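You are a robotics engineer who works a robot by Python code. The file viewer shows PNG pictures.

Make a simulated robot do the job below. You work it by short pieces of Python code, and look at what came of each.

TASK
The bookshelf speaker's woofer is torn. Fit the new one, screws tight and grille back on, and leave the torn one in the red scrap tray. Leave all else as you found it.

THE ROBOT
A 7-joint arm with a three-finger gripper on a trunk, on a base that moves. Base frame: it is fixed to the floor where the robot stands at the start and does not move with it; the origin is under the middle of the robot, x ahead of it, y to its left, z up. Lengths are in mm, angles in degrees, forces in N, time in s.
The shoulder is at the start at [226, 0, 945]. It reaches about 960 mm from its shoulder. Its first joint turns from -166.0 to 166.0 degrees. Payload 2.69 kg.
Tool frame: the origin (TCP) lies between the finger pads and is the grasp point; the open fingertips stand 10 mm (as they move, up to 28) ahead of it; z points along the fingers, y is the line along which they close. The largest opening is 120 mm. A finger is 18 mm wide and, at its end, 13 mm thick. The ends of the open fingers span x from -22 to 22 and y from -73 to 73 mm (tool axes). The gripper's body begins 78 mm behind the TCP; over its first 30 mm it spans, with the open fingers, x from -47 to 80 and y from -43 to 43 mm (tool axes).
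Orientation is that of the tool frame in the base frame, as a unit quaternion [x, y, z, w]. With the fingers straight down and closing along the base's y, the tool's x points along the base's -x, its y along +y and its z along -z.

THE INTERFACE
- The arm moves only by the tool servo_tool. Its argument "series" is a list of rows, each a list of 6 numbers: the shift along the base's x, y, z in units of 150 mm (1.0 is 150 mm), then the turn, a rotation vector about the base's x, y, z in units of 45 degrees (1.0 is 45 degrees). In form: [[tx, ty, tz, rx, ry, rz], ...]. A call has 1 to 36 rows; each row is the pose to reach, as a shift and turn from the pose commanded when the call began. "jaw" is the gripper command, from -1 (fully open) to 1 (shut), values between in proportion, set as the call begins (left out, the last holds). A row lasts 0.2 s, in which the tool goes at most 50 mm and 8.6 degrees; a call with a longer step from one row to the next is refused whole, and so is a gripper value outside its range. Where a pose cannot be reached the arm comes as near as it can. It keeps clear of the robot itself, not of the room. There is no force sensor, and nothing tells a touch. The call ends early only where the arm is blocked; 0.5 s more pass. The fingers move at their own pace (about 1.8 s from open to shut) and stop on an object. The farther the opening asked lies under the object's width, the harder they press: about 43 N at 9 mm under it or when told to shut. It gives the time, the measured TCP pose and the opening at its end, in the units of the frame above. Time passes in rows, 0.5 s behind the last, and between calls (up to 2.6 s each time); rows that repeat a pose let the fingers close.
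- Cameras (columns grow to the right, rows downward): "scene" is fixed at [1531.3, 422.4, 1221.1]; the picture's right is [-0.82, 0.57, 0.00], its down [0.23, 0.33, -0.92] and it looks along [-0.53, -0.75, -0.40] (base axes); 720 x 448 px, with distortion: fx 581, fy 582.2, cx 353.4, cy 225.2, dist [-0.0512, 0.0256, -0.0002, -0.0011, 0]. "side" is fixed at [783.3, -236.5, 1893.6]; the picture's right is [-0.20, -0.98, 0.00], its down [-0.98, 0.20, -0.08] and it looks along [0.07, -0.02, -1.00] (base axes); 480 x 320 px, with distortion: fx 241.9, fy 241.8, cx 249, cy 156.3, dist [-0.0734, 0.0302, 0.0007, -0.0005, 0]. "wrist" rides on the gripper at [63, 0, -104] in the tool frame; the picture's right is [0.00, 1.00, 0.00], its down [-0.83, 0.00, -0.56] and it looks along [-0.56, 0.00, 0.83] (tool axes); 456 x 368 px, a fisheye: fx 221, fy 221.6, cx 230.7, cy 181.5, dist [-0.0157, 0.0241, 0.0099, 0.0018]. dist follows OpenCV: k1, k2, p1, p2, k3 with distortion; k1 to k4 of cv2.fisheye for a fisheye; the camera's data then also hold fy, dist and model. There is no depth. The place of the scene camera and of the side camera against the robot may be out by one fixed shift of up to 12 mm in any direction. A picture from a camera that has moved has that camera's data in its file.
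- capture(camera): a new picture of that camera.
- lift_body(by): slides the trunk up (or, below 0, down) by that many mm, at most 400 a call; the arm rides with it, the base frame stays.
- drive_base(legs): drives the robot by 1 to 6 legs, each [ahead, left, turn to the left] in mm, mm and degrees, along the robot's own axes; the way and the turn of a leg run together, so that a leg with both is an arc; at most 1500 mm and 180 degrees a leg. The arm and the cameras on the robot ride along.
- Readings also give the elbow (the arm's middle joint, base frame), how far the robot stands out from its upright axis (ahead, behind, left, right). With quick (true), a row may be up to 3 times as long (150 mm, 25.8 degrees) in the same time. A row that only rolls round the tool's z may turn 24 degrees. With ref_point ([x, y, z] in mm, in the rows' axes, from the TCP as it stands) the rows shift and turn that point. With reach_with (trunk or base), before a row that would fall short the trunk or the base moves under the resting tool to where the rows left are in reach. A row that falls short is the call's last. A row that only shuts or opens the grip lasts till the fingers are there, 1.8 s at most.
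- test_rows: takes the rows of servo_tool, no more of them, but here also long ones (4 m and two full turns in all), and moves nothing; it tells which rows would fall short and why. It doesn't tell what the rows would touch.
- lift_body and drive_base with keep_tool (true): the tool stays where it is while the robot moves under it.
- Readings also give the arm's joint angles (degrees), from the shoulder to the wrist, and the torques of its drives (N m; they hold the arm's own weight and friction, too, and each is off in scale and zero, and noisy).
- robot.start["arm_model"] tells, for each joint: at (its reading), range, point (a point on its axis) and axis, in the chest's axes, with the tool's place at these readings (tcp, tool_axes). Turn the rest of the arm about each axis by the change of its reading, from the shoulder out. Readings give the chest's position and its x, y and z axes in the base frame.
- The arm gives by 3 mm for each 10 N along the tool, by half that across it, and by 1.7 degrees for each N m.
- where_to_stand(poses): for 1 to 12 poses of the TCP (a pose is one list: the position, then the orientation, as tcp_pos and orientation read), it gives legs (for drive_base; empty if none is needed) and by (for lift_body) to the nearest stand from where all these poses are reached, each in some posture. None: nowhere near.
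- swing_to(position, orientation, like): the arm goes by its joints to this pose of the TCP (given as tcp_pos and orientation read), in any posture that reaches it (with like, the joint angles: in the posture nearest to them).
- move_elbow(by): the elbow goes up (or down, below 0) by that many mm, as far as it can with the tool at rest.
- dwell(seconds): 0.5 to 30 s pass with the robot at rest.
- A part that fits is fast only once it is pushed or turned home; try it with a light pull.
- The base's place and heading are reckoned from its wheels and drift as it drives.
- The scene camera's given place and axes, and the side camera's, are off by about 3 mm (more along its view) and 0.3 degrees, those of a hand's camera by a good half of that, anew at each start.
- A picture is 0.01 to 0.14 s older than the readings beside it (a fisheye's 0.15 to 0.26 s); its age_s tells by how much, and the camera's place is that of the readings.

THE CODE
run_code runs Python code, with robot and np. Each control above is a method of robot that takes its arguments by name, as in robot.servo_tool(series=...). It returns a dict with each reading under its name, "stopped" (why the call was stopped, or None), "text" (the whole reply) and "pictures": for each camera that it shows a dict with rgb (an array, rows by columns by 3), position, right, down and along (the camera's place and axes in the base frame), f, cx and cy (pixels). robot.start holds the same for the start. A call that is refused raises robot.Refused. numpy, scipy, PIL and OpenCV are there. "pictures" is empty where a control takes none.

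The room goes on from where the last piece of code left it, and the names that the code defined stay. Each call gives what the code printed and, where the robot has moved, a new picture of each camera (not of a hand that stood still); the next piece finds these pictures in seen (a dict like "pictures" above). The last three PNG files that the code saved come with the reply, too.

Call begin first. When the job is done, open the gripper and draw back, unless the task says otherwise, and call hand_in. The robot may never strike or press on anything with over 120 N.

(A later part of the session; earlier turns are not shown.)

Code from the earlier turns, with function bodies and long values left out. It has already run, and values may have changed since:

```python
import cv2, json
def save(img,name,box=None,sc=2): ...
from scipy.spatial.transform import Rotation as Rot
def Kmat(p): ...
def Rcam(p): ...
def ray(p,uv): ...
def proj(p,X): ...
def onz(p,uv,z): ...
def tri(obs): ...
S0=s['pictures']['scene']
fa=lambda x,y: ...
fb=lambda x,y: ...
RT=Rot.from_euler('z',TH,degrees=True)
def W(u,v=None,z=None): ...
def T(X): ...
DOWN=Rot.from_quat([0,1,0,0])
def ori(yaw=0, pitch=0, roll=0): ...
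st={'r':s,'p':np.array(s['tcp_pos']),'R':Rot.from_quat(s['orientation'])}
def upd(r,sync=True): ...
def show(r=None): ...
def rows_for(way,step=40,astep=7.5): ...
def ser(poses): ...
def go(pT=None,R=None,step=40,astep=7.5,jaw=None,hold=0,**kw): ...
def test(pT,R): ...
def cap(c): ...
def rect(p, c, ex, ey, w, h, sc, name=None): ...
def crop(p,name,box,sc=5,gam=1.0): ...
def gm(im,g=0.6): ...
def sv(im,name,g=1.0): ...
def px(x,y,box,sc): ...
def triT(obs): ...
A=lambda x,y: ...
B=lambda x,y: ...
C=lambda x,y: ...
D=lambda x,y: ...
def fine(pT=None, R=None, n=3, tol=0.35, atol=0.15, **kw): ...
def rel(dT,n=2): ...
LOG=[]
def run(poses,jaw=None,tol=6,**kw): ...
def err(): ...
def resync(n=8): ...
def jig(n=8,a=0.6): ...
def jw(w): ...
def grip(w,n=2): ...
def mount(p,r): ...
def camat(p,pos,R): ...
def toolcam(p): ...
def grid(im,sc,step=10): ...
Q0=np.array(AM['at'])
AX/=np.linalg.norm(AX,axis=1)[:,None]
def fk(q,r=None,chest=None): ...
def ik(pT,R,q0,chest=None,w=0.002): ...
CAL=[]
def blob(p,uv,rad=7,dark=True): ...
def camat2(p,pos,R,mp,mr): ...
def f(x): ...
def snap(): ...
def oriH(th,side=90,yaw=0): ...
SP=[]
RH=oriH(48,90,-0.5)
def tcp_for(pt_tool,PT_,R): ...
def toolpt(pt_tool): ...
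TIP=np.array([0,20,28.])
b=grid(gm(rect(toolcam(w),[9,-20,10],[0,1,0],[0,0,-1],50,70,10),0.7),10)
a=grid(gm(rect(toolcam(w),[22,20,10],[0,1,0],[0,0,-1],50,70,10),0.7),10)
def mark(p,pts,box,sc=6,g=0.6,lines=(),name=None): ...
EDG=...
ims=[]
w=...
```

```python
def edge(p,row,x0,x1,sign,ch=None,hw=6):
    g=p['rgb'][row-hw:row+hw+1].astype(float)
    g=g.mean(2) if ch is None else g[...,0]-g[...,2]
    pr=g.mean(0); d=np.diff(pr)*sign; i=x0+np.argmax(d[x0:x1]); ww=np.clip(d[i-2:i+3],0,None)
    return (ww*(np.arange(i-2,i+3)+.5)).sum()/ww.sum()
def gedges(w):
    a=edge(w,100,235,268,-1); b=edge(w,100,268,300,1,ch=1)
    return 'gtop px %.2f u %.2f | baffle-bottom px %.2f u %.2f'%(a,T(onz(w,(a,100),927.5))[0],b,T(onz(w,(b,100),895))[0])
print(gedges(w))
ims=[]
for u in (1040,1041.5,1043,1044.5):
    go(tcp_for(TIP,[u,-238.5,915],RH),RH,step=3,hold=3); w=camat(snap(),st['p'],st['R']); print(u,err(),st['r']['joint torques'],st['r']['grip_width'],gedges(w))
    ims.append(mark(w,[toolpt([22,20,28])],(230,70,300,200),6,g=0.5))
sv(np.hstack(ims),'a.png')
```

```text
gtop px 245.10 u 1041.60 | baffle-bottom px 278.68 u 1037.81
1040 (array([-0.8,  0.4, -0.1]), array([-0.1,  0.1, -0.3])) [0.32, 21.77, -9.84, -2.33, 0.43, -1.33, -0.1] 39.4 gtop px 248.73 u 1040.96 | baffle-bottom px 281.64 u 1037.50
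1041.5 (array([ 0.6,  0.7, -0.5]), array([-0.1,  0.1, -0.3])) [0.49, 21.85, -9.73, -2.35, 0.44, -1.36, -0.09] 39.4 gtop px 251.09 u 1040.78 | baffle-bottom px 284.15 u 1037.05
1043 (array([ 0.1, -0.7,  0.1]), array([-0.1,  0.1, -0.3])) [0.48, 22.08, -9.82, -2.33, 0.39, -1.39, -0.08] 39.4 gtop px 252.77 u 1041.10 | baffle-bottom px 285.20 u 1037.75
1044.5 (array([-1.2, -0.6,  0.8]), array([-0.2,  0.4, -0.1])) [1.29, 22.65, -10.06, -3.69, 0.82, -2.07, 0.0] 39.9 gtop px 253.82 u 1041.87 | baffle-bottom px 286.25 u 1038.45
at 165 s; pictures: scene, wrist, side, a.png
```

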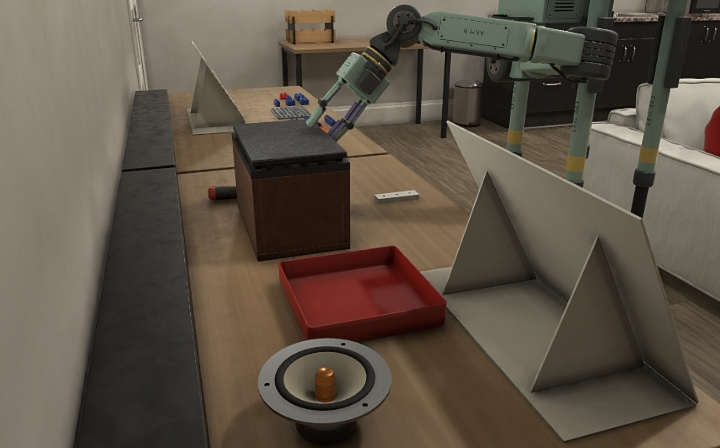

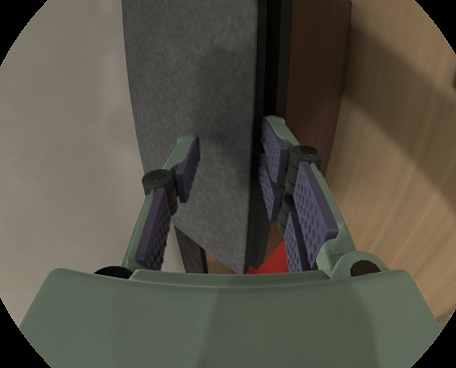

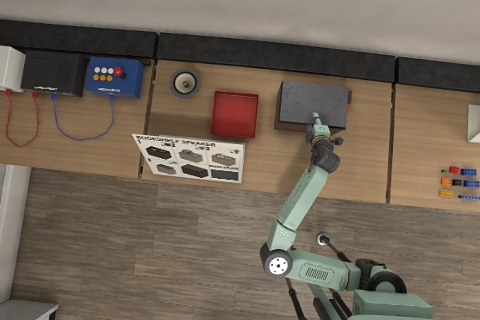

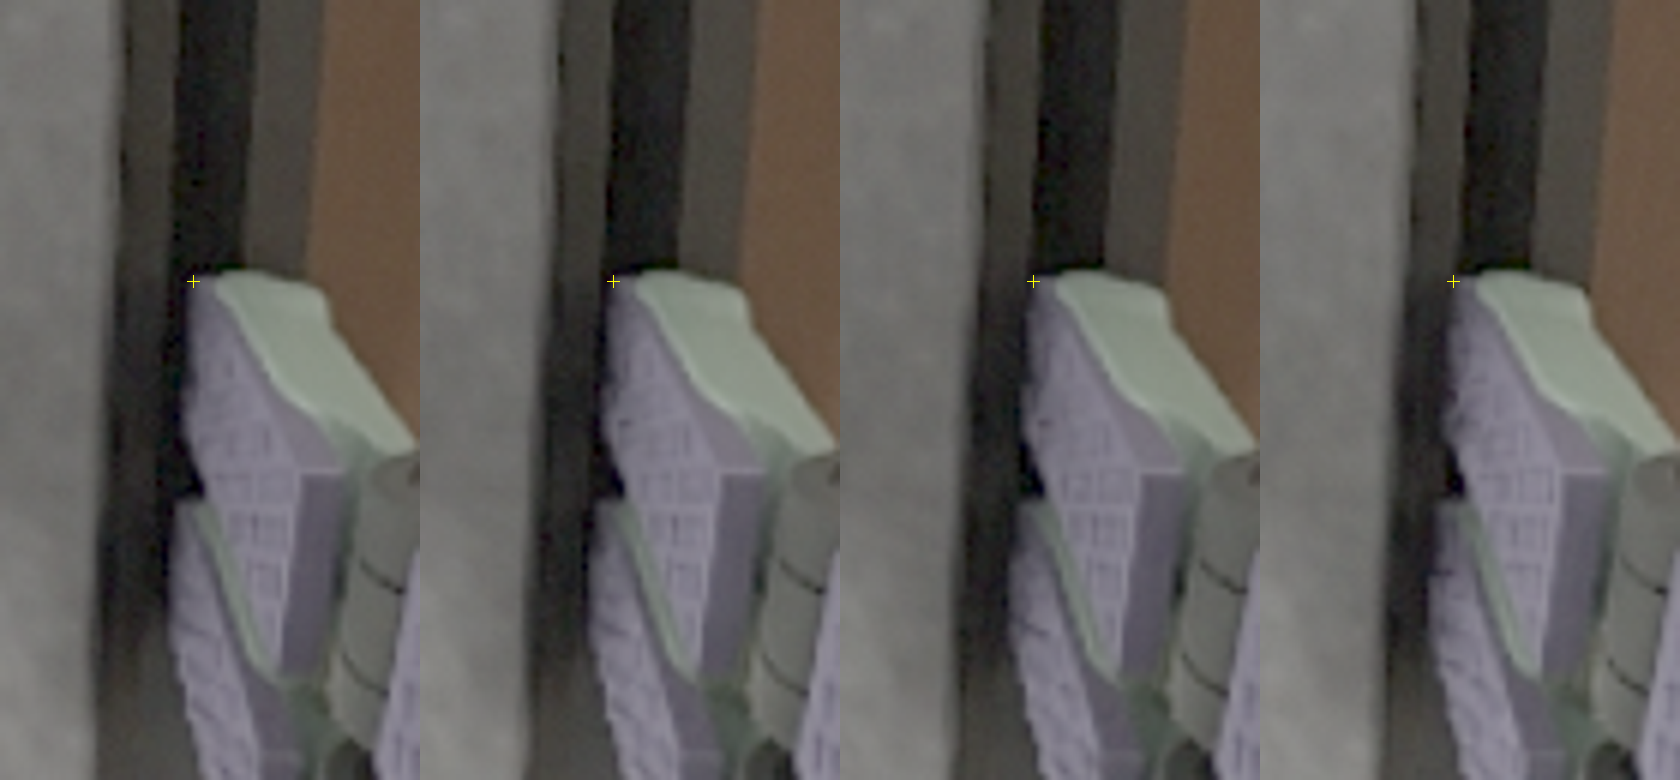

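```python
def axes(q,r=None):
    r=r or st['r']; C=Rot.from_matrix(np.array(r['chest axes']).T); R=Rot.identity(); out=[]
    for i in range(7):
        out.append(C.apply(R.apply(AX[i]))); R=R*Rot.from_rotvec(AX[i]*np.radians(q[i]-Q0[i]))
    return np.array(out)
SIG=np.array([.45,.5,.3,.3,.06,.08,.05])
def force(t0,pt_tool=(0,0,0),r=None):
    # force that the hand puts on the world (table frame), from the change of the drive torques
    r=r or st['r']; q=r['joint angles']; p,R,pts=fk(q,r); X=p+R.apply(pt_tool); J=np.cross(axes(q,r),X-pts)/1000
    d=np.array(r['joint torques'])-t0
    return np.round(T(np.linalg.lstsq(J/SIG[:,None],d/SIG,rcond=None)[0]),1)
t0=np.array([0.45,21.95,-9.8,-2.35,0.43,-1.36,-0.09])
print(force(t0,TIP))
ims=[]
for u,z in [(1043.5,914.5),(1044.3,913.8),(1045,913.3),(1045.5,914.5),(1045.7,916),(1046,917.5)]:
    go(tcp_for(TIP,[u,-238.5,z],RH),RH,step=3,hold=3); w=camat(snap(),st['p'],st['R']); print(u,z,err(),force(t0,TIP),st['r']['grip_width'],gedges(w))
    ims.append(mark(w,[toolpt([22,20,28])],(235,70,295,200),5,g=0.5))
sv(np.hstack(ims),'a.png')
```

```text
[ 4.3  0.4 -0.3]
1043.5 914.5 (array([-0.6, -0.6,  1.1]), array([-0. ,  0.1, -0.3])) [ 1.5 -0.  -2.8] 39.8 gtop px 253.55 u 1040.69 | baffle-bottom px 285.88 u 1037.47
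1044.3 913.8 (array([-1.3, -0.7,  1.8]), array([ 0. ,  0.2, -0.2])) [ 1.2 -0.5 -2.1] 39.8 gtop px 253.57 u 1040.97 | baffle-bottom px 286.14 u 1037.70
1045 913.3 (array([-1.8, -0.7,  2.4]), array([-0. ,  0.4, -0.2])) [ 5.   0.  -4.5] 39.8 gtop px 253.68 u 1041.24 | baffle-bottom px 285.95 u 1038.29
1045.5 914.5 (array([-2.1, -0.6,  1.3]), array([ 0.1,  0.5, -0.2])) [ 6.1  0.  -2.9] 40.0 gtop px 253.81 u 1042.52 | baffle-bottom px 286.27 u 1039.17
1045.7 916 (array([-2.2, -0.6, -0.2]), array([-0. ,  0.7, -0.1])) [ 6.3 -0.2 -0.9] 40.0 gtop px 253.99 u 1043.68 | baffle-bottom px 286.34 u 1040.10
1046 917.5 (array([-2.3, -0.5, -1.6]), array([-0.1,  0.5, -0.3])) [ 7.  -0.2  1. ] 40.0 gtop px 254.62 u 1044.62 | baffle-bottom px 286.47 u 1041.08
at 171 s; pictures: scene, wrist, side, a.png
```

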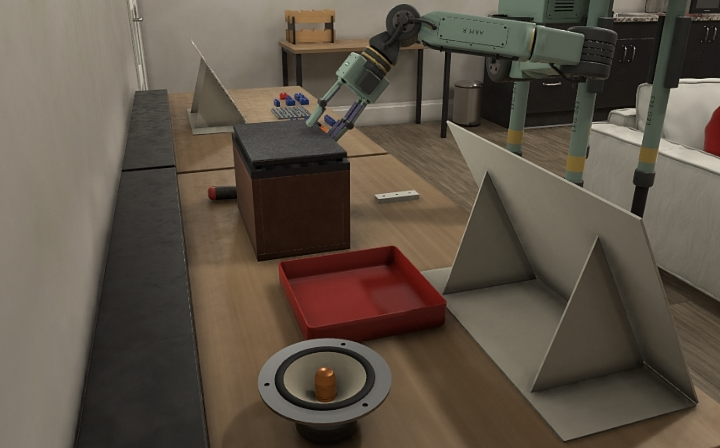

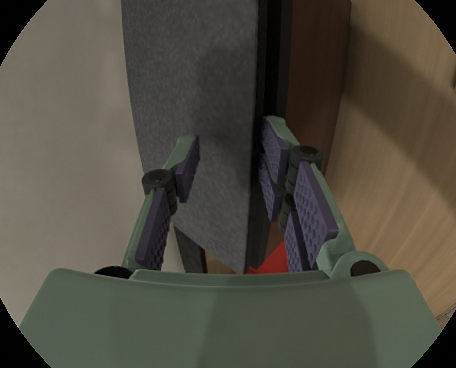

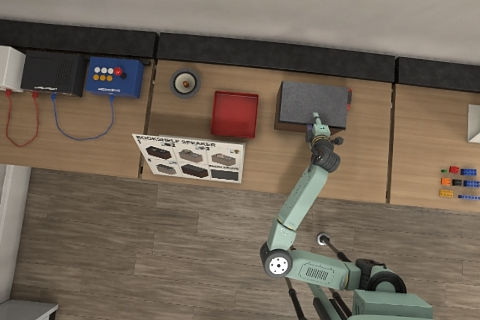

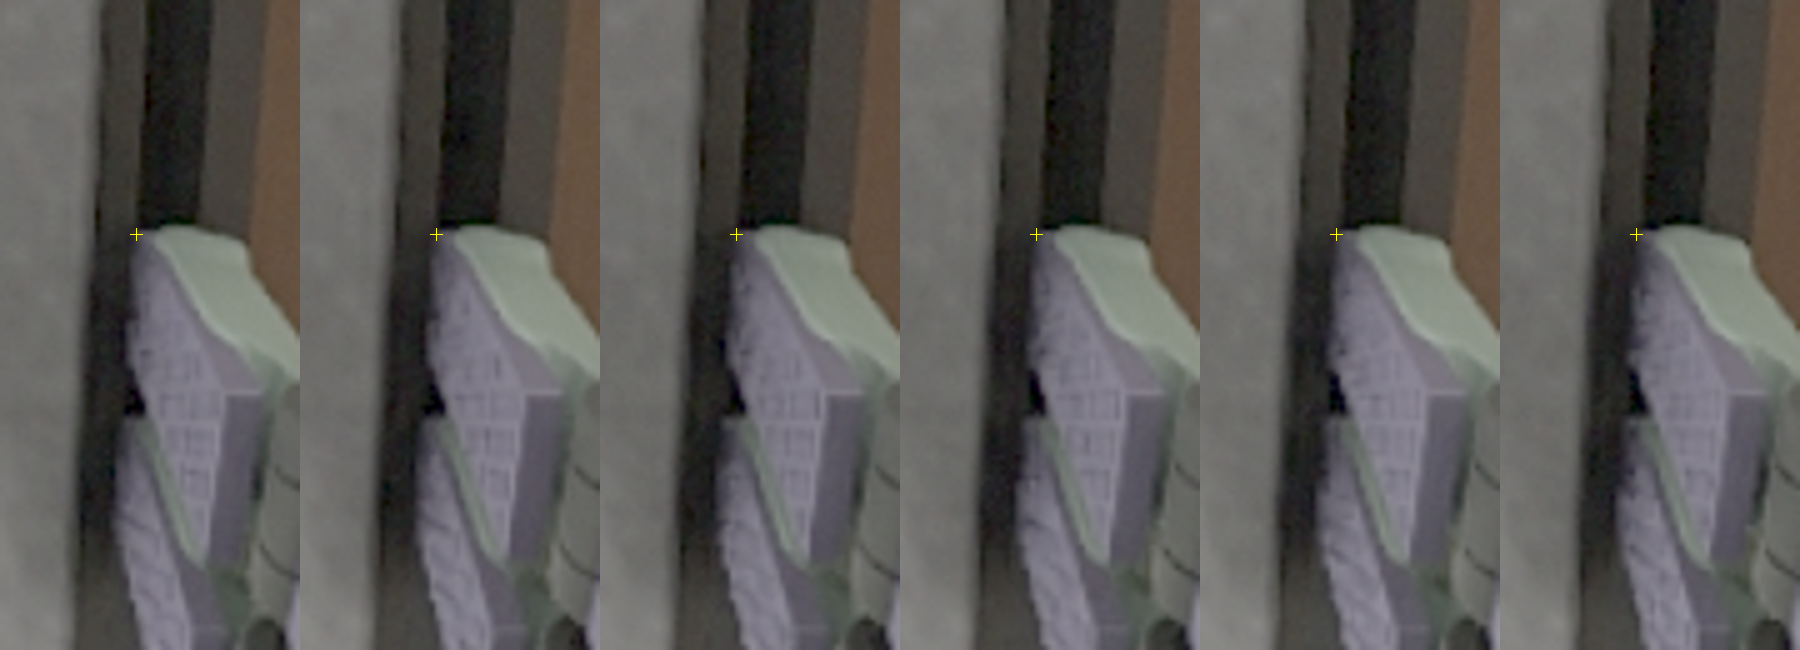

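```python
ims=[]
for u,z in [(1045.7,919),(1045.5,920.5),(1045.5,922),(1045.5,923.5),(1045.5,925),(1045.5,926.5)]:
    go(tcp_for(TIP,[u,-238.5,z],RH),RH,step=3,hold=3); w=camat(snap(),st['p'],st['R']); F=force(t0,TIP); print(u,z,err(),F,st['r']['grip_width'],gedges(w))
    ims.append(mark(w,[toolpt([22,20,28])],(235,70,305,200),4.2,g=0.5))
    if F[0]>12: break
sv(np.hstack(ims),'a.png')
```

```text
1045.7 919 (array([0.3, 0.4, 0.2]), array([-0.2,  0.2, -0.2])) [ 2.8 -0.2  0.1] 39.9 gtop px 253.81 u 1045.98 | baffle-bottom px 291.26 u 1037.87
1045.5 920.5 (array([-0.3, -0.1, -0.9]), array([-0. ,  0.1, -0.3])) [0.5 0.2 0.6] 39.9 gtop px 253.69 u 1046.96 | baffle-bottom px 292.61 u 1037.37
1045.5 922 (array([ 0.8, -0.1,  0.4]), array([-0. ,  0.1, -0.3])) [ 1.3 -0.3  0.5] 39.9 gtop px 253.78 u 1047.98 | baffle-bottom px 294.12 u 1036.93
1045.5 923.5 (array([0.2, 0.2, 0.2]), array([-0. ,  0.1, -0.3])) [0.  0.  0.7] 39.9 gtop px 253.59 u 1049.21 | baffle-bottom px 294.63 u 1037.25
1045.5 925 (array([ 0.8, -1.1, -0.8]), array([ 0. ,  0.1, -0.4])) [ 0.6 -0.1  0.4] 39.9 gtop px 252.94 u 1050.80 | baffle-bottom px 295.68 u 1037.14
1045.5 926.5 (array([-0.2,  1.4,  0. ]), array([-0.1,  0.1, -0.3])) [0.2 0.1 0.6] 39.9 gtop px 252.74 u 1052.05 | baffle-bottom px 296.55 u 1037.16
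at 176 s; pictures: scene, wrist, side, a.png
```

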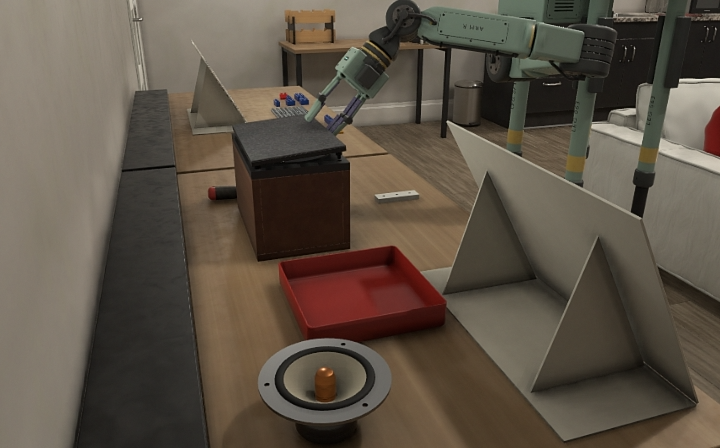

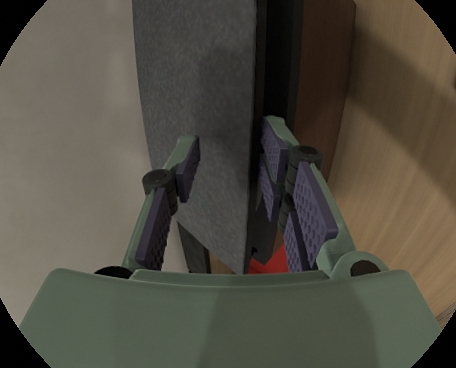

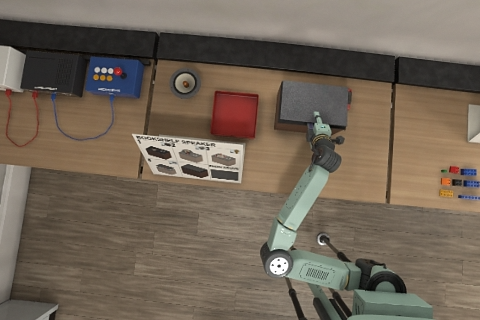

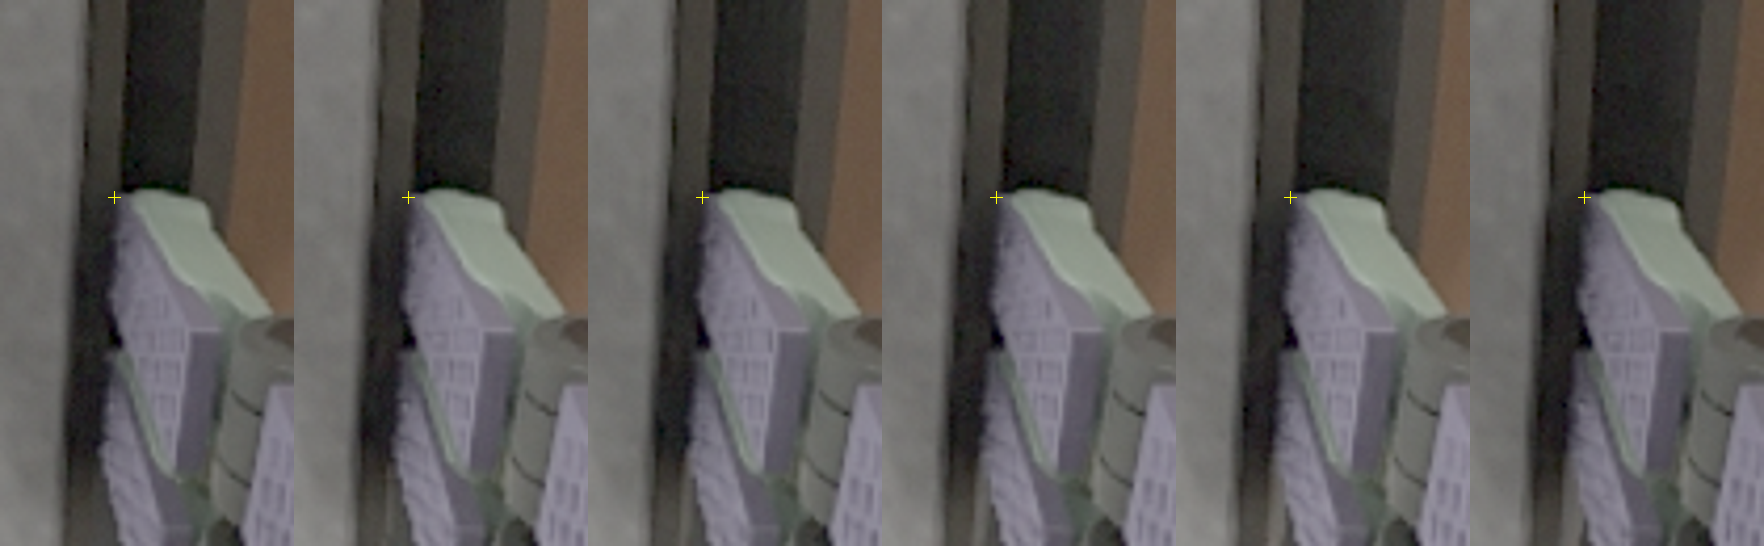

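```python
def pivot(pt_tool,PT_,R,n,hold=2,**kw):
    a=toolpt(pt_tool); dv=(R*st['R'].inv()).as_rotvec(); R0=st['R']; poses=[]
    for i in range(1,n+1):
        Ri=Rot.from_rotvec(dv*i/n)*R0; poses.append((W(a+(np.array(PT_)-a)*i/n)-Ri.apply(pt_tool),Ri))
    return run(poses+[poses[-1]]*hold,**kw)
sc0=crop(seen['scene'],None,(220,100,380,190),5,0.5)
pivot(TIP,[1046.5,-238.5,927],oriH(28,90,-0.5),14); show(); print(err())
sc1=crop(cap('scene'),None,(220,100,380,190),5,0.5)
sv(np.vstack([sc0,sc1]),'a.png')
w=camat(snap(),st['p'],st['R']); mark(w,[toolpt([22,20,28])],(170,0,350,280),4,g=0.5,name='b.png');
```

```text
t 179.4 T [1032.6 -236.8  958. ] ypr [ 89.3  -0.  -61.9] grip 39.9 stopped None
   q [-93.9, 87.3, 80.9, 121.8, 121.8, 45.5, 50.9] tau [0.79, 21.12, -10.28, -0.78, 0.55, -1.82, -0.08] elbowT [ 494.   -98.3 1013.9]
(array([1.4, 1.5, 0.2]), array([-0. ,  0.1, -0.2]))
at 179 s; pictures: scene, wrist, side, a.png, b.png
```

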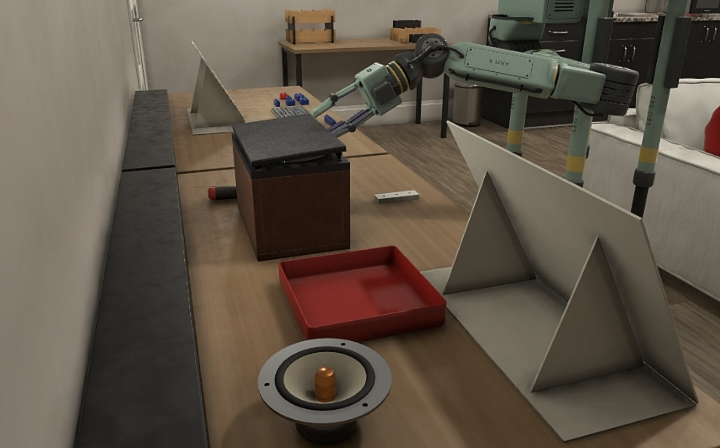

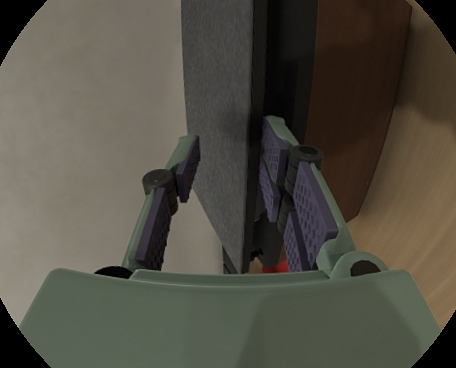

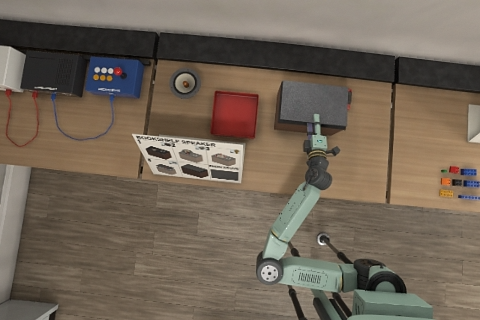

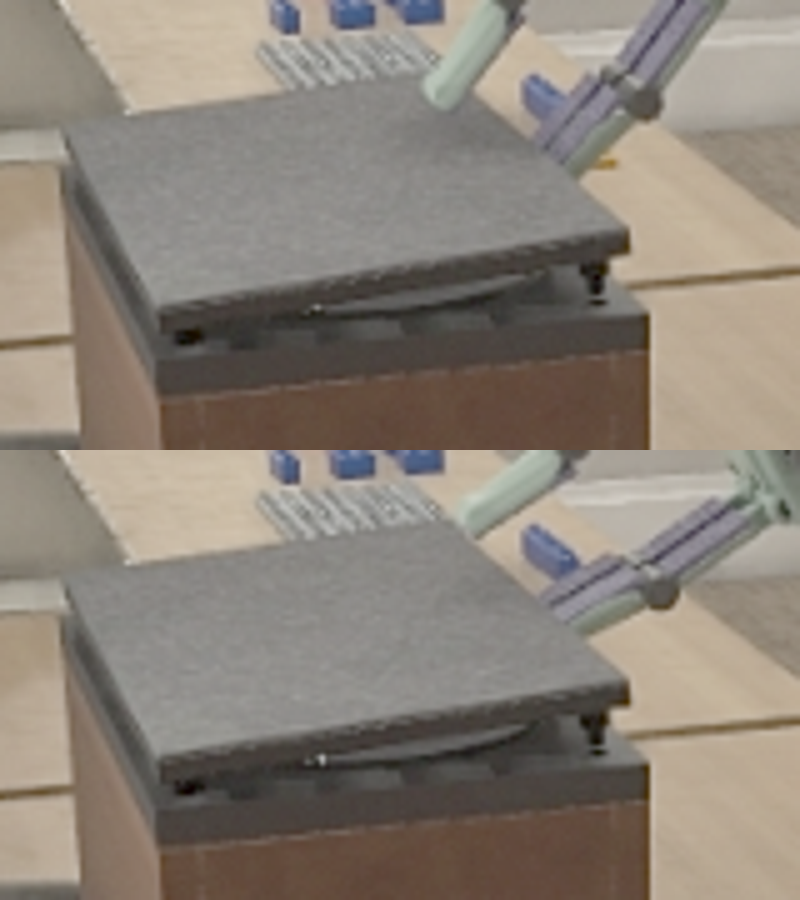

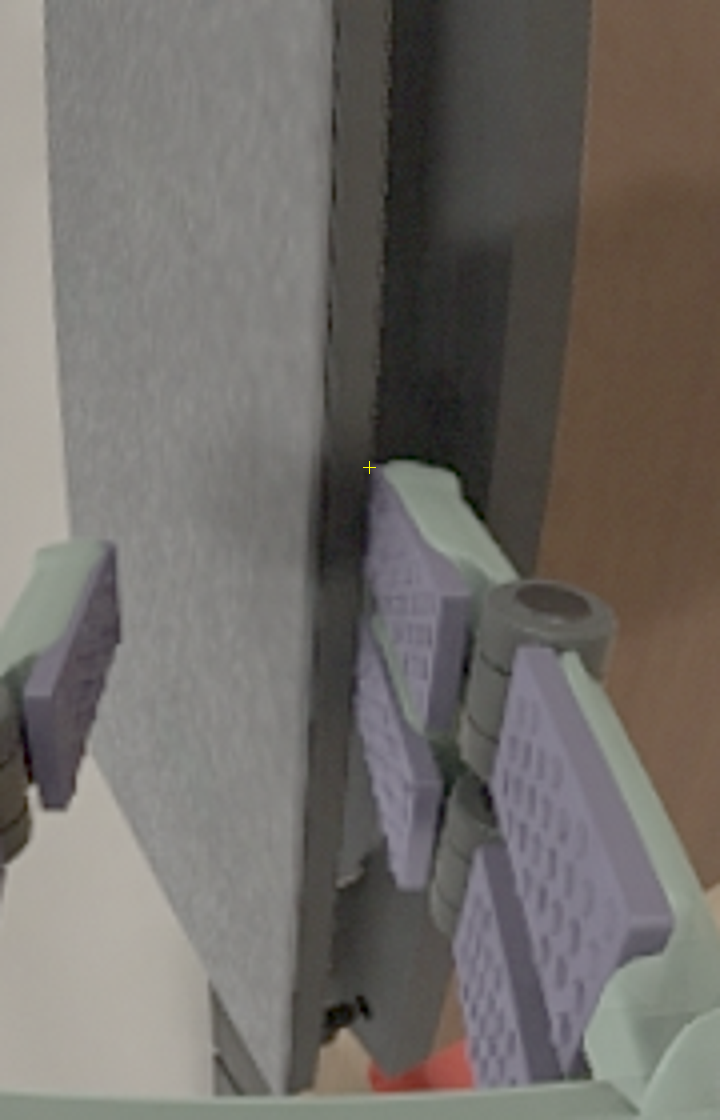

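```python
G=np.array([1043,-238.5,929.3])
pivot(np.array([0,20,18.]),G,oriH(20,90,-0.5),8); print(err())
w=camat(snap(),st['p'],st['R']); i1=mark(w,[toolpt([22,20,28])],(170,0,350,280),3,g=0.5)
pivot(np.array([0,20,10.]),G,oriH(10,90,-0.5),8); print(err())
w=camat(snap(),st['p'],st['R']); i2=mark(w,[toolpt([22,20,28])],(170,0,350,280),3,g=0.5)
pivot(np.array([0,20,3.]),G,oriH(4,90,-0.5),8); print(err()); show()
w=camat(snap(),st['p'],st['R']); i3=mark(w,[toolpt([22,20,28])],(170,0,350,280),3,g=0.5)
sv(np.hstack([i1,i2,i3]),'b.png')
crop(cap('scene'),'a.png',(220,100,380,190),6,0.5);
```

```text
(array([ 1.2,  0.3, -0.4]), array([-0.1,  0. , -0. ]))
(array([ 1., -0., -1.]), array([-0. ,  0.3, -0.1]))
(array([-0.5,  0.5, -0.1]), array([-0.2, -0. , -0.2]))
t 185.8 T [1040.9 -238.   949.4] ypr [ 89.3  -0.2 -86. ] grip 39.9 stopped None
   q [-97.5, 60.3, 83.2, 124.4, 152.4, 32.2, 52.8] tau [0.21, 18.15, -8.37, 3.75, 0.41, -2.2, -0.07] elbowT [ 475.5 -143.5  846.5]
at 186 s; pictures: scene, wrist, side, b.png, a.png
```

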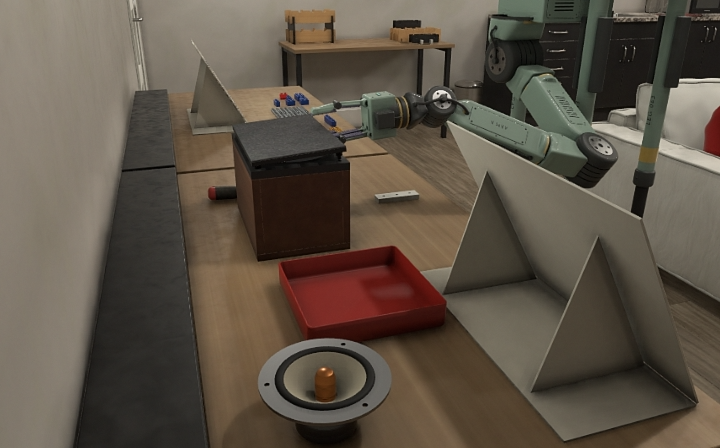

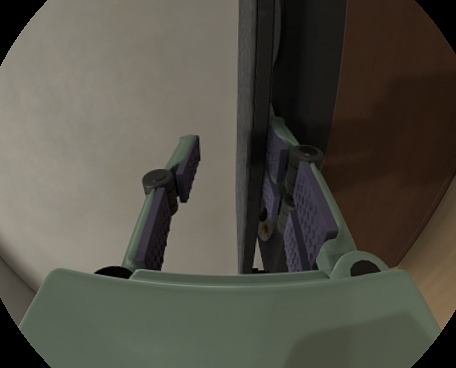

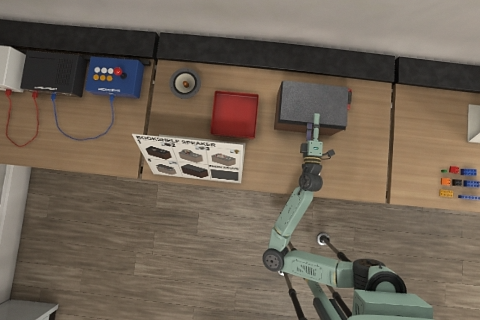

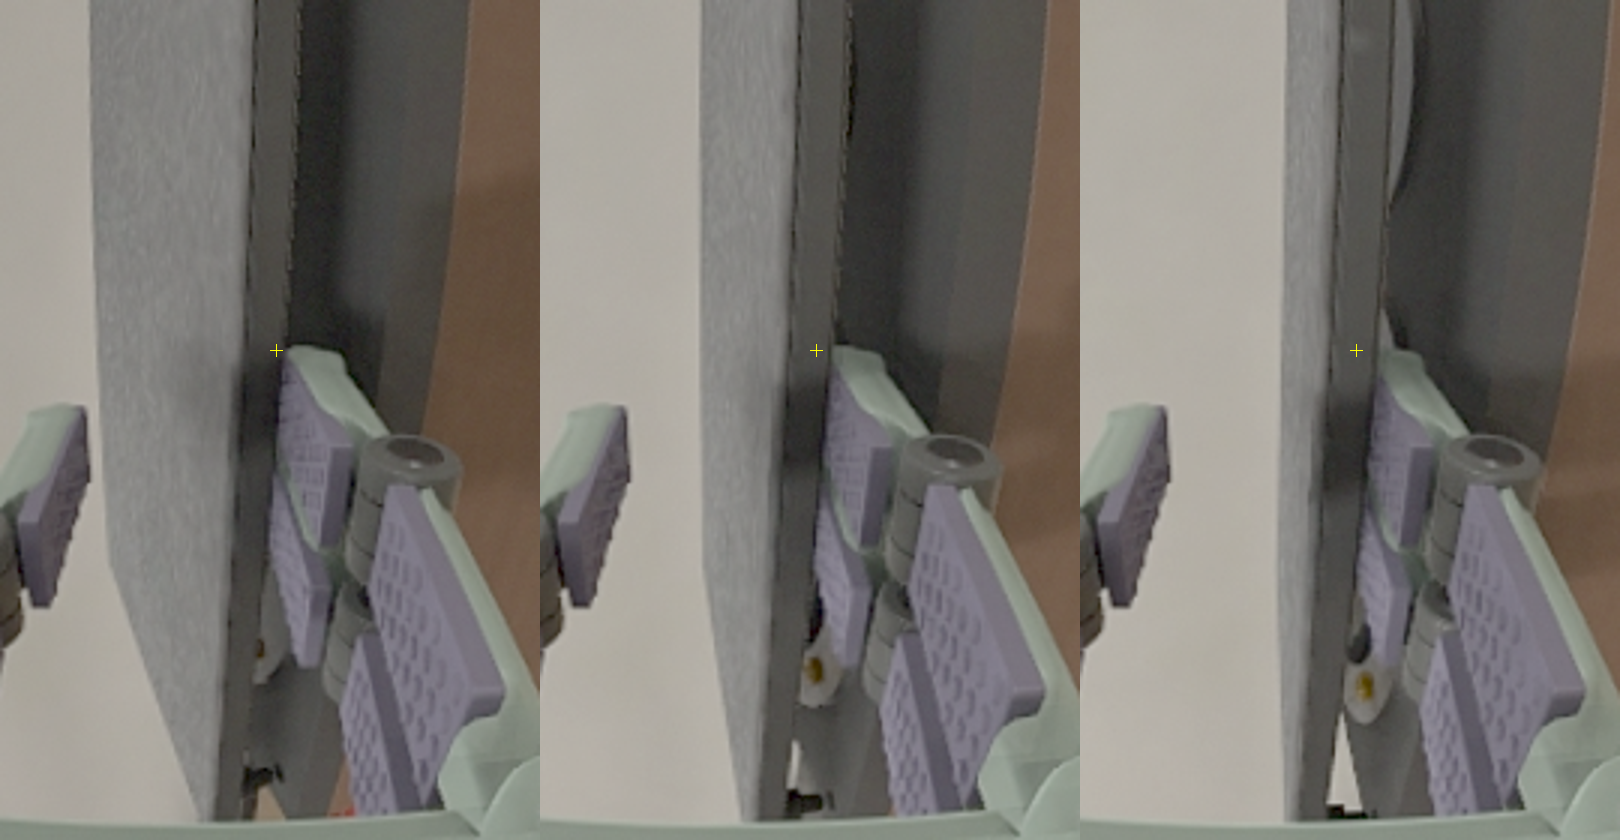

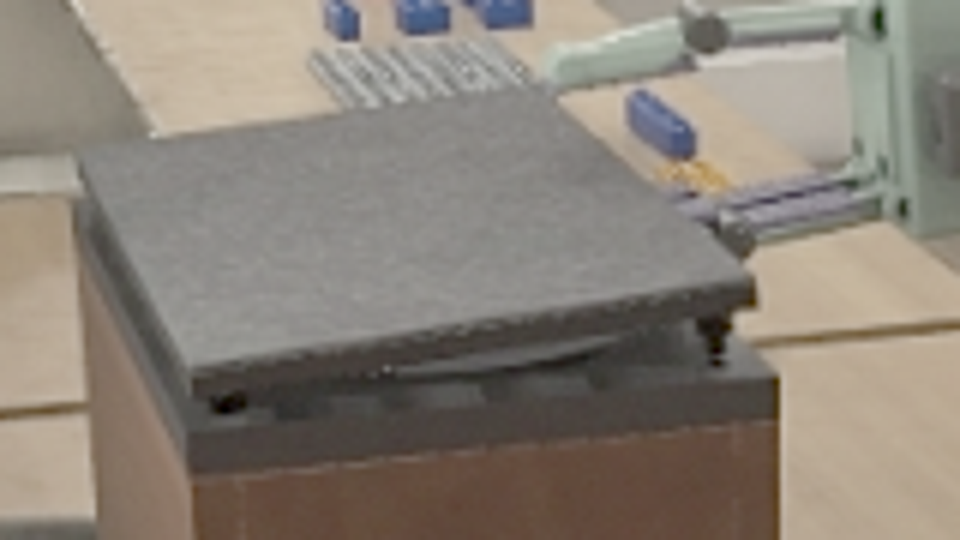

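```python
R4=oriH(4,90,-0.5)
G=np.array([1043,-238.5,928.8])
for wd in (32,24,16):
    pivot(np.array([0,wd/2,3.]),G,R4,1,hold=3,jaw=jw(wd)); print(st['r']['grip_width'],err())
pivot(np.array([0,5,3.]),G,R4,1,hold=6,jaw=1); show(); print(err())
w=camat(snap(),st['p'],st['R']); i1=mark(w,[],(150,0,330,280),3,g=0.5)
tg=np.array(st['r']['joint torques']); GRIP_POSE=(st['p'].copy(),st['R'])
P=T(st['p'])
go(P+[0,0,6],step=2,hold=1); print(err(),force(tg))
go(P+[0,0,14],step=2,hold=1); print(err(),force(tg))
w=camat(snap(),st['p'],st['R']); i2=mark(w,[],(150,0,330,280),3,g=0.5)
sv(np.hstack([i1,i2]),'b.png')
crop(cap('scene'),'a.png',(220,100,380,190),6,0.5);
```

```text
31.6 (array([ 0.6,  0.3, -0.3]), array([-0.1,  0.1, -0.2]))
23.5 (array([-1. ,  0.3,  1.1]), array([-0.1,  0.1, -0.2]))
16.0 (array([ 0.1, -0.6, -0.2]), array([-0.1,  0.1, -0.2]))
t 190.1 T [1040.3 -239.3  935.1] ypr [ 89.4  -0.  -86.1] grip 10.7 stopped None
   q [-98.3, 57.3, 84.1, 124.2, 152.4, 31.6, 56.1] tau [0.48, 17.67, -7.91, 4.31, 0.38, -1.89, -0.09] elbowT [ 478.2 -152.8  830. ]
(array([-0. , -0.8,  1.1]), array([-0. , -0.1, -0.1]))
(array([ 1.3, -0.5,  0.1]), array([-0.1,  0.4, -0.4])) [-0.4  1.3  2.9]
(array([-0.3, -0.5, -0.3]), array([-0.1,  0.3, -0.2])) [2.1 0.5 2.2]
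at 192 s; pictures: scene, wrist, side, b.png, a.png
```

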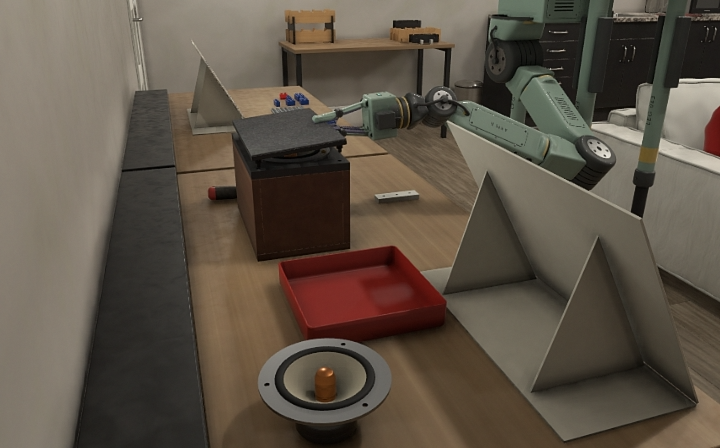

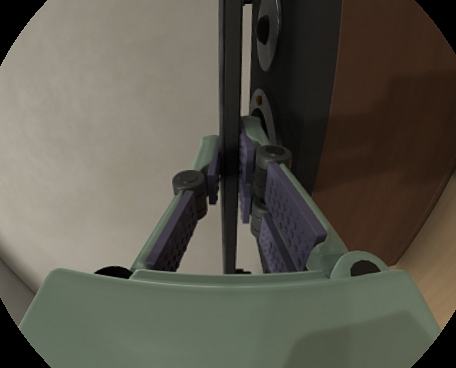

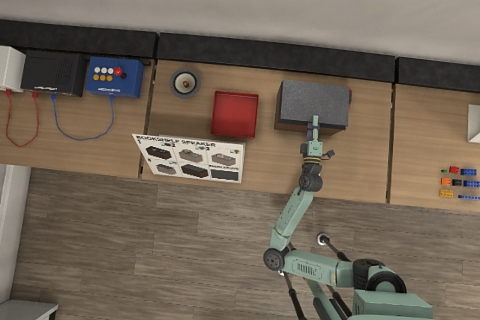

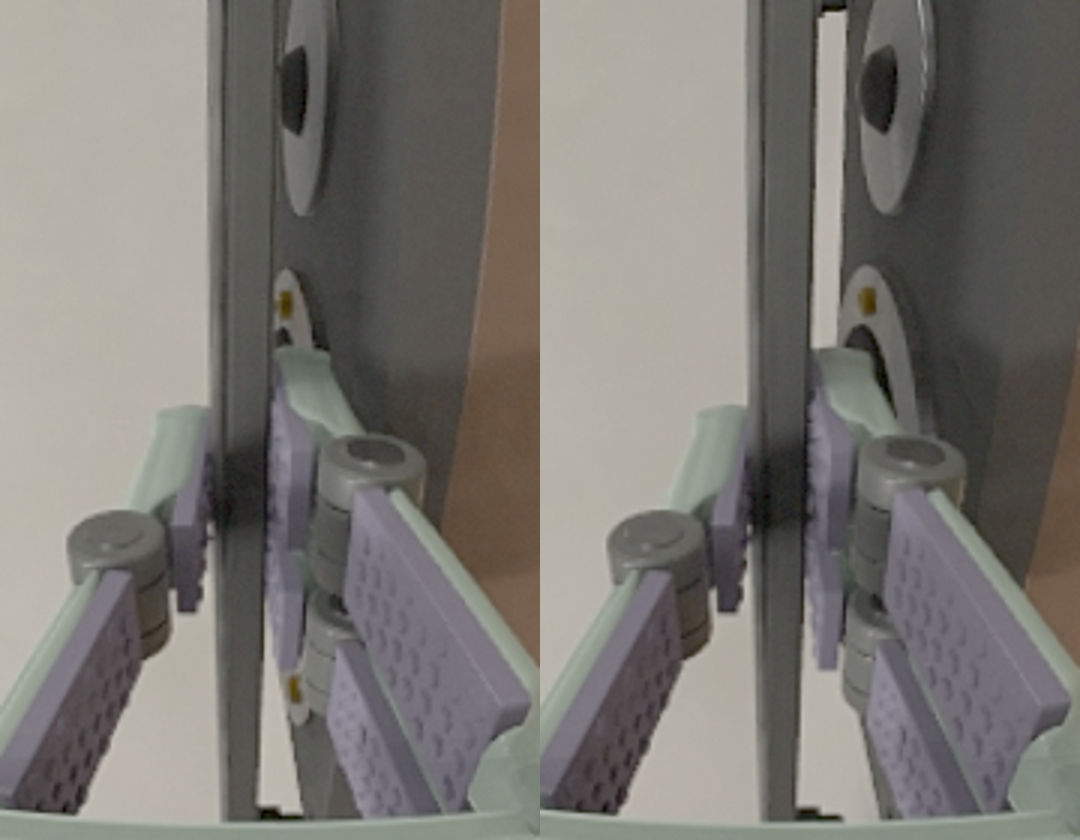

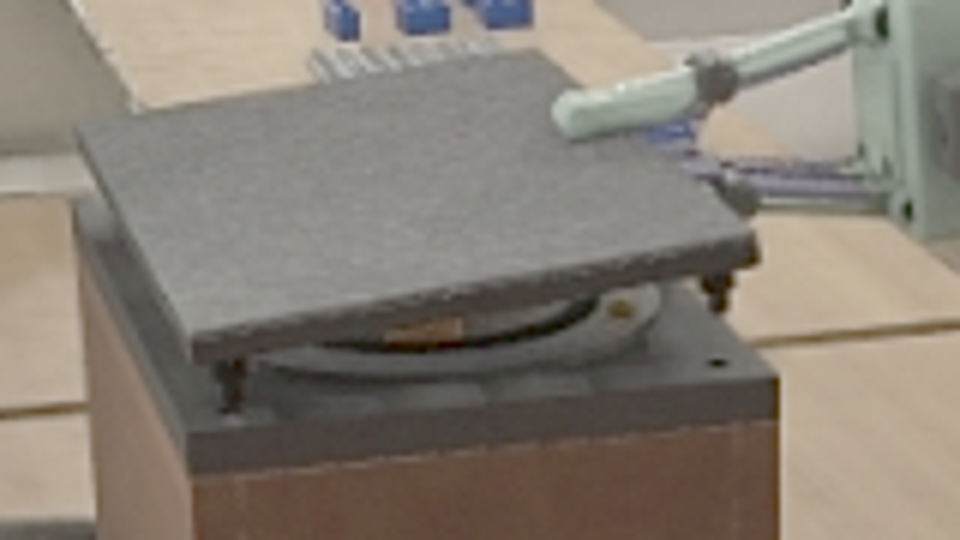

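```python
R0H=oriH(0,90,-0.5)
go(T(st['p'])+[0,0,25],step=8); go(T(st['p'])+[0,0,10],R0H,astep=2,hold=2); show()
wG0=camat(snap(),st['p'],st['R'])
for uv in [(660,270),(720,300),(572,190)]: print('sofa foot',T(onz(S0,uv,0)))
print('sofa top',T(onz(S0,(580,125),600)))
p=CAL[-1]; p=camat(p,*p['meas'])
a=rect(p,[850,-330,742],[0,-1,0],[-1,0,0],800,300,2); sv(grid(a,2,50),'a.png')
```

```text
t 194.6 T [1040.1 -237.8  983.4] ypr [ 89.3   0.2 -89.9] grip 10.7 stopped None
   q [-96.2, 58.5, 78.9, 125.0, 151.4, 32.1, 55.1] tau [0.06, 18.73, -8.29, 3.76, 0.44, -2.5, -0.03] elbowT [ 483.4 -149.7  838.8]
sofa foot [-698.  -911.7    0. ]
sofa foot [-733.9 -620.4    0. ]
sofa foot [ -988.6 -1931.1     0. ]
sofa top [ -431.7 -1278.1   600. ]
at 195 s; pictures: scene, wrist, side, a.png
```

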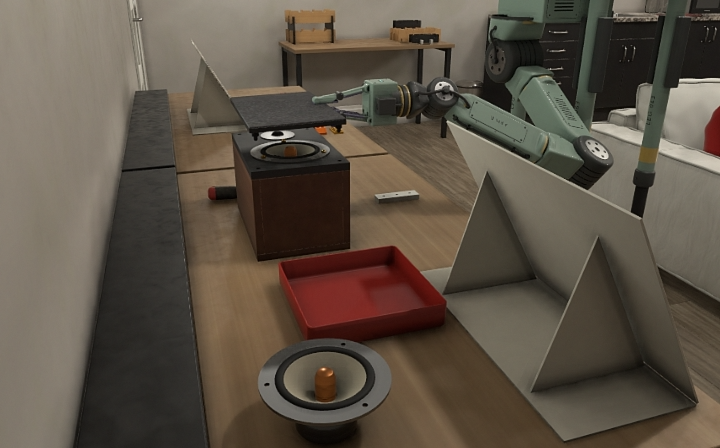

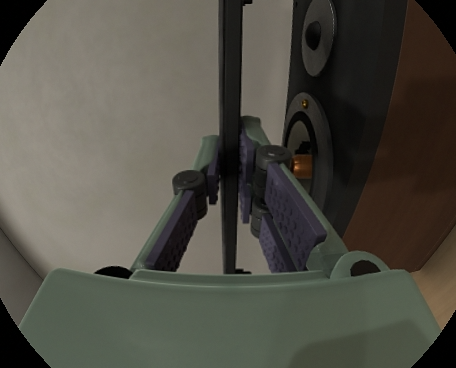

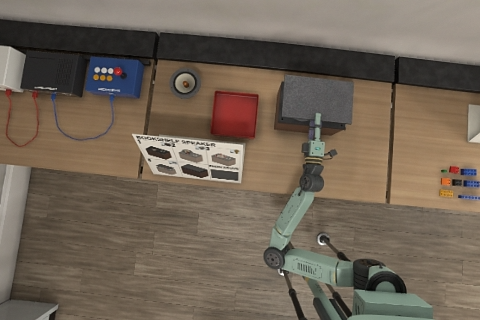

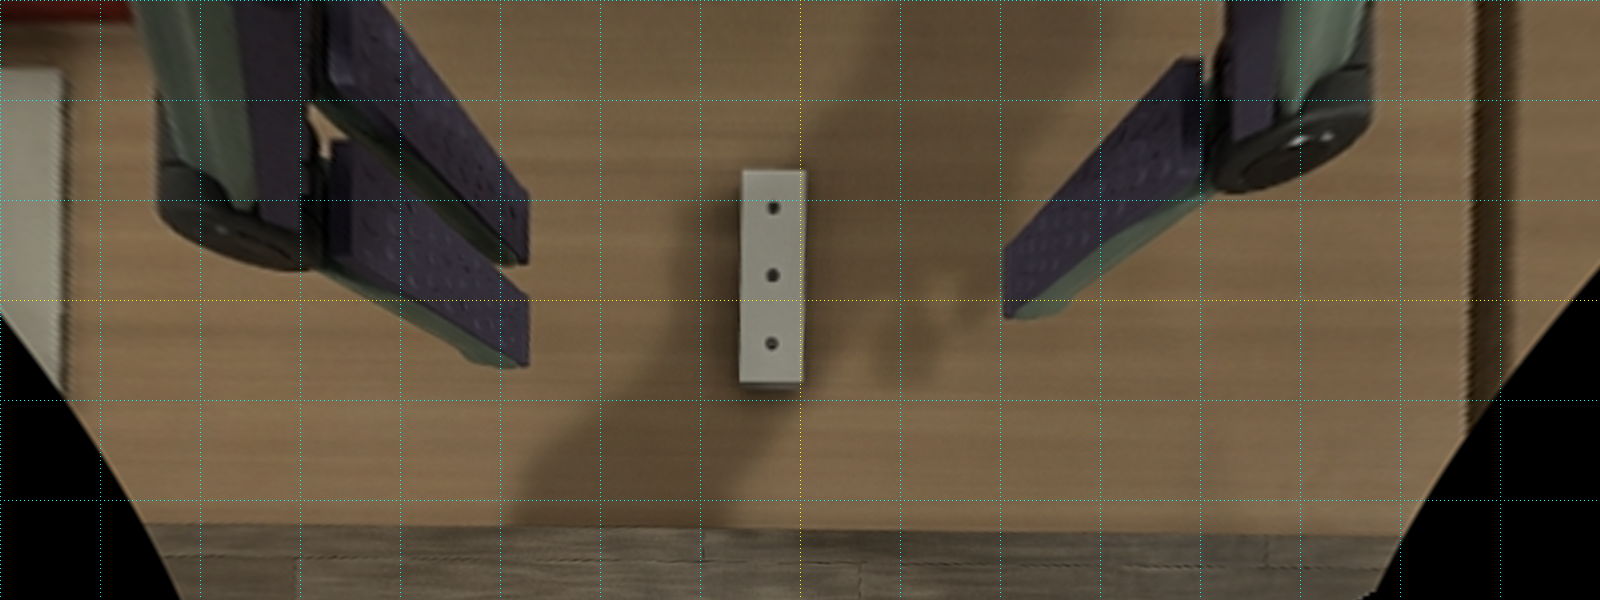

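```python
def base():
    r=st['r']; print('base',T([*r['robot x, y, heading'][:2],0])[:2],r['robot x, y, heading'][2],'chest z',r['chest position'][2],r['trunk travel left (down, up)'])
def carry(r):
    if r['stopped']: print('STOPPED',r['stopped'])
    upd(r); LOG.clear(); show(); base(); return r
carry(robot.drive_base(legs=[[-250,-250,0]]))
carry(robot.lift_body(by=-170))
go([742,-500,795],R0H,step=15,hold=2); jig(4); show()
w=camat(snap(),st['p'],st['R'])
mark(w,[],(100,0,400,280),4,g=0.6,lines=[([735.5,-330,742],[733,-664,742]),([808,-331,752],[904,-331,752])],name='a.png');
```

```text
t 197.0 T [ 786.7 -489.6  983.6] ypr [ 89.6   0.4 -89.8] grip 10.7 stopped None
   q [-96.3, 58.4, 79.0, 125.0, 151.5, 32.2, 55.1] tau [0.94, 17.63, -9.12, 3.6, 0.67, -2.19, -0.08] elbowT [ 233.1 -401.5  839.8]
base [   5.5 -712.8] -16.8 chest z 1022.1 [-598.0, 15.0]
t 199.6 T [ 788.3 -487.5  812.7] ypr [ 89.3   0.2 -89.9] grip 10.7 stopped None
   q [-96.3, 58.7, 79.1, 125.0, 151.4, 32.0, 54.9] tau [0.09, 17.6, -8.47, 3.77, 0.63, -2.47, -0.06] elbowT [ 233.4 -400.   669.1]
base [   5.9 -711.3] -16.6 chest z 851.8 [-428.0, 185.0]
resync [-0.9 -0.8  0.5] [ 0.2  0.1 -0.2]
t 203.8 T [ 741.2 -500.4  795. ] ypr [ 89.3   0.2 -89.9] grip 10.7 stopped None
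   q [-105.3, 52.8, 83.4, 132.9, 149.6, 33.4, 60.9] tau [0.38, 14.17, -7.11, 4.44, 0.56, -2.52, -0.03] elbowT [ 189.6 -426.3  637.4]
at 204 s; pictures: scene, wrist, side, a.png
```

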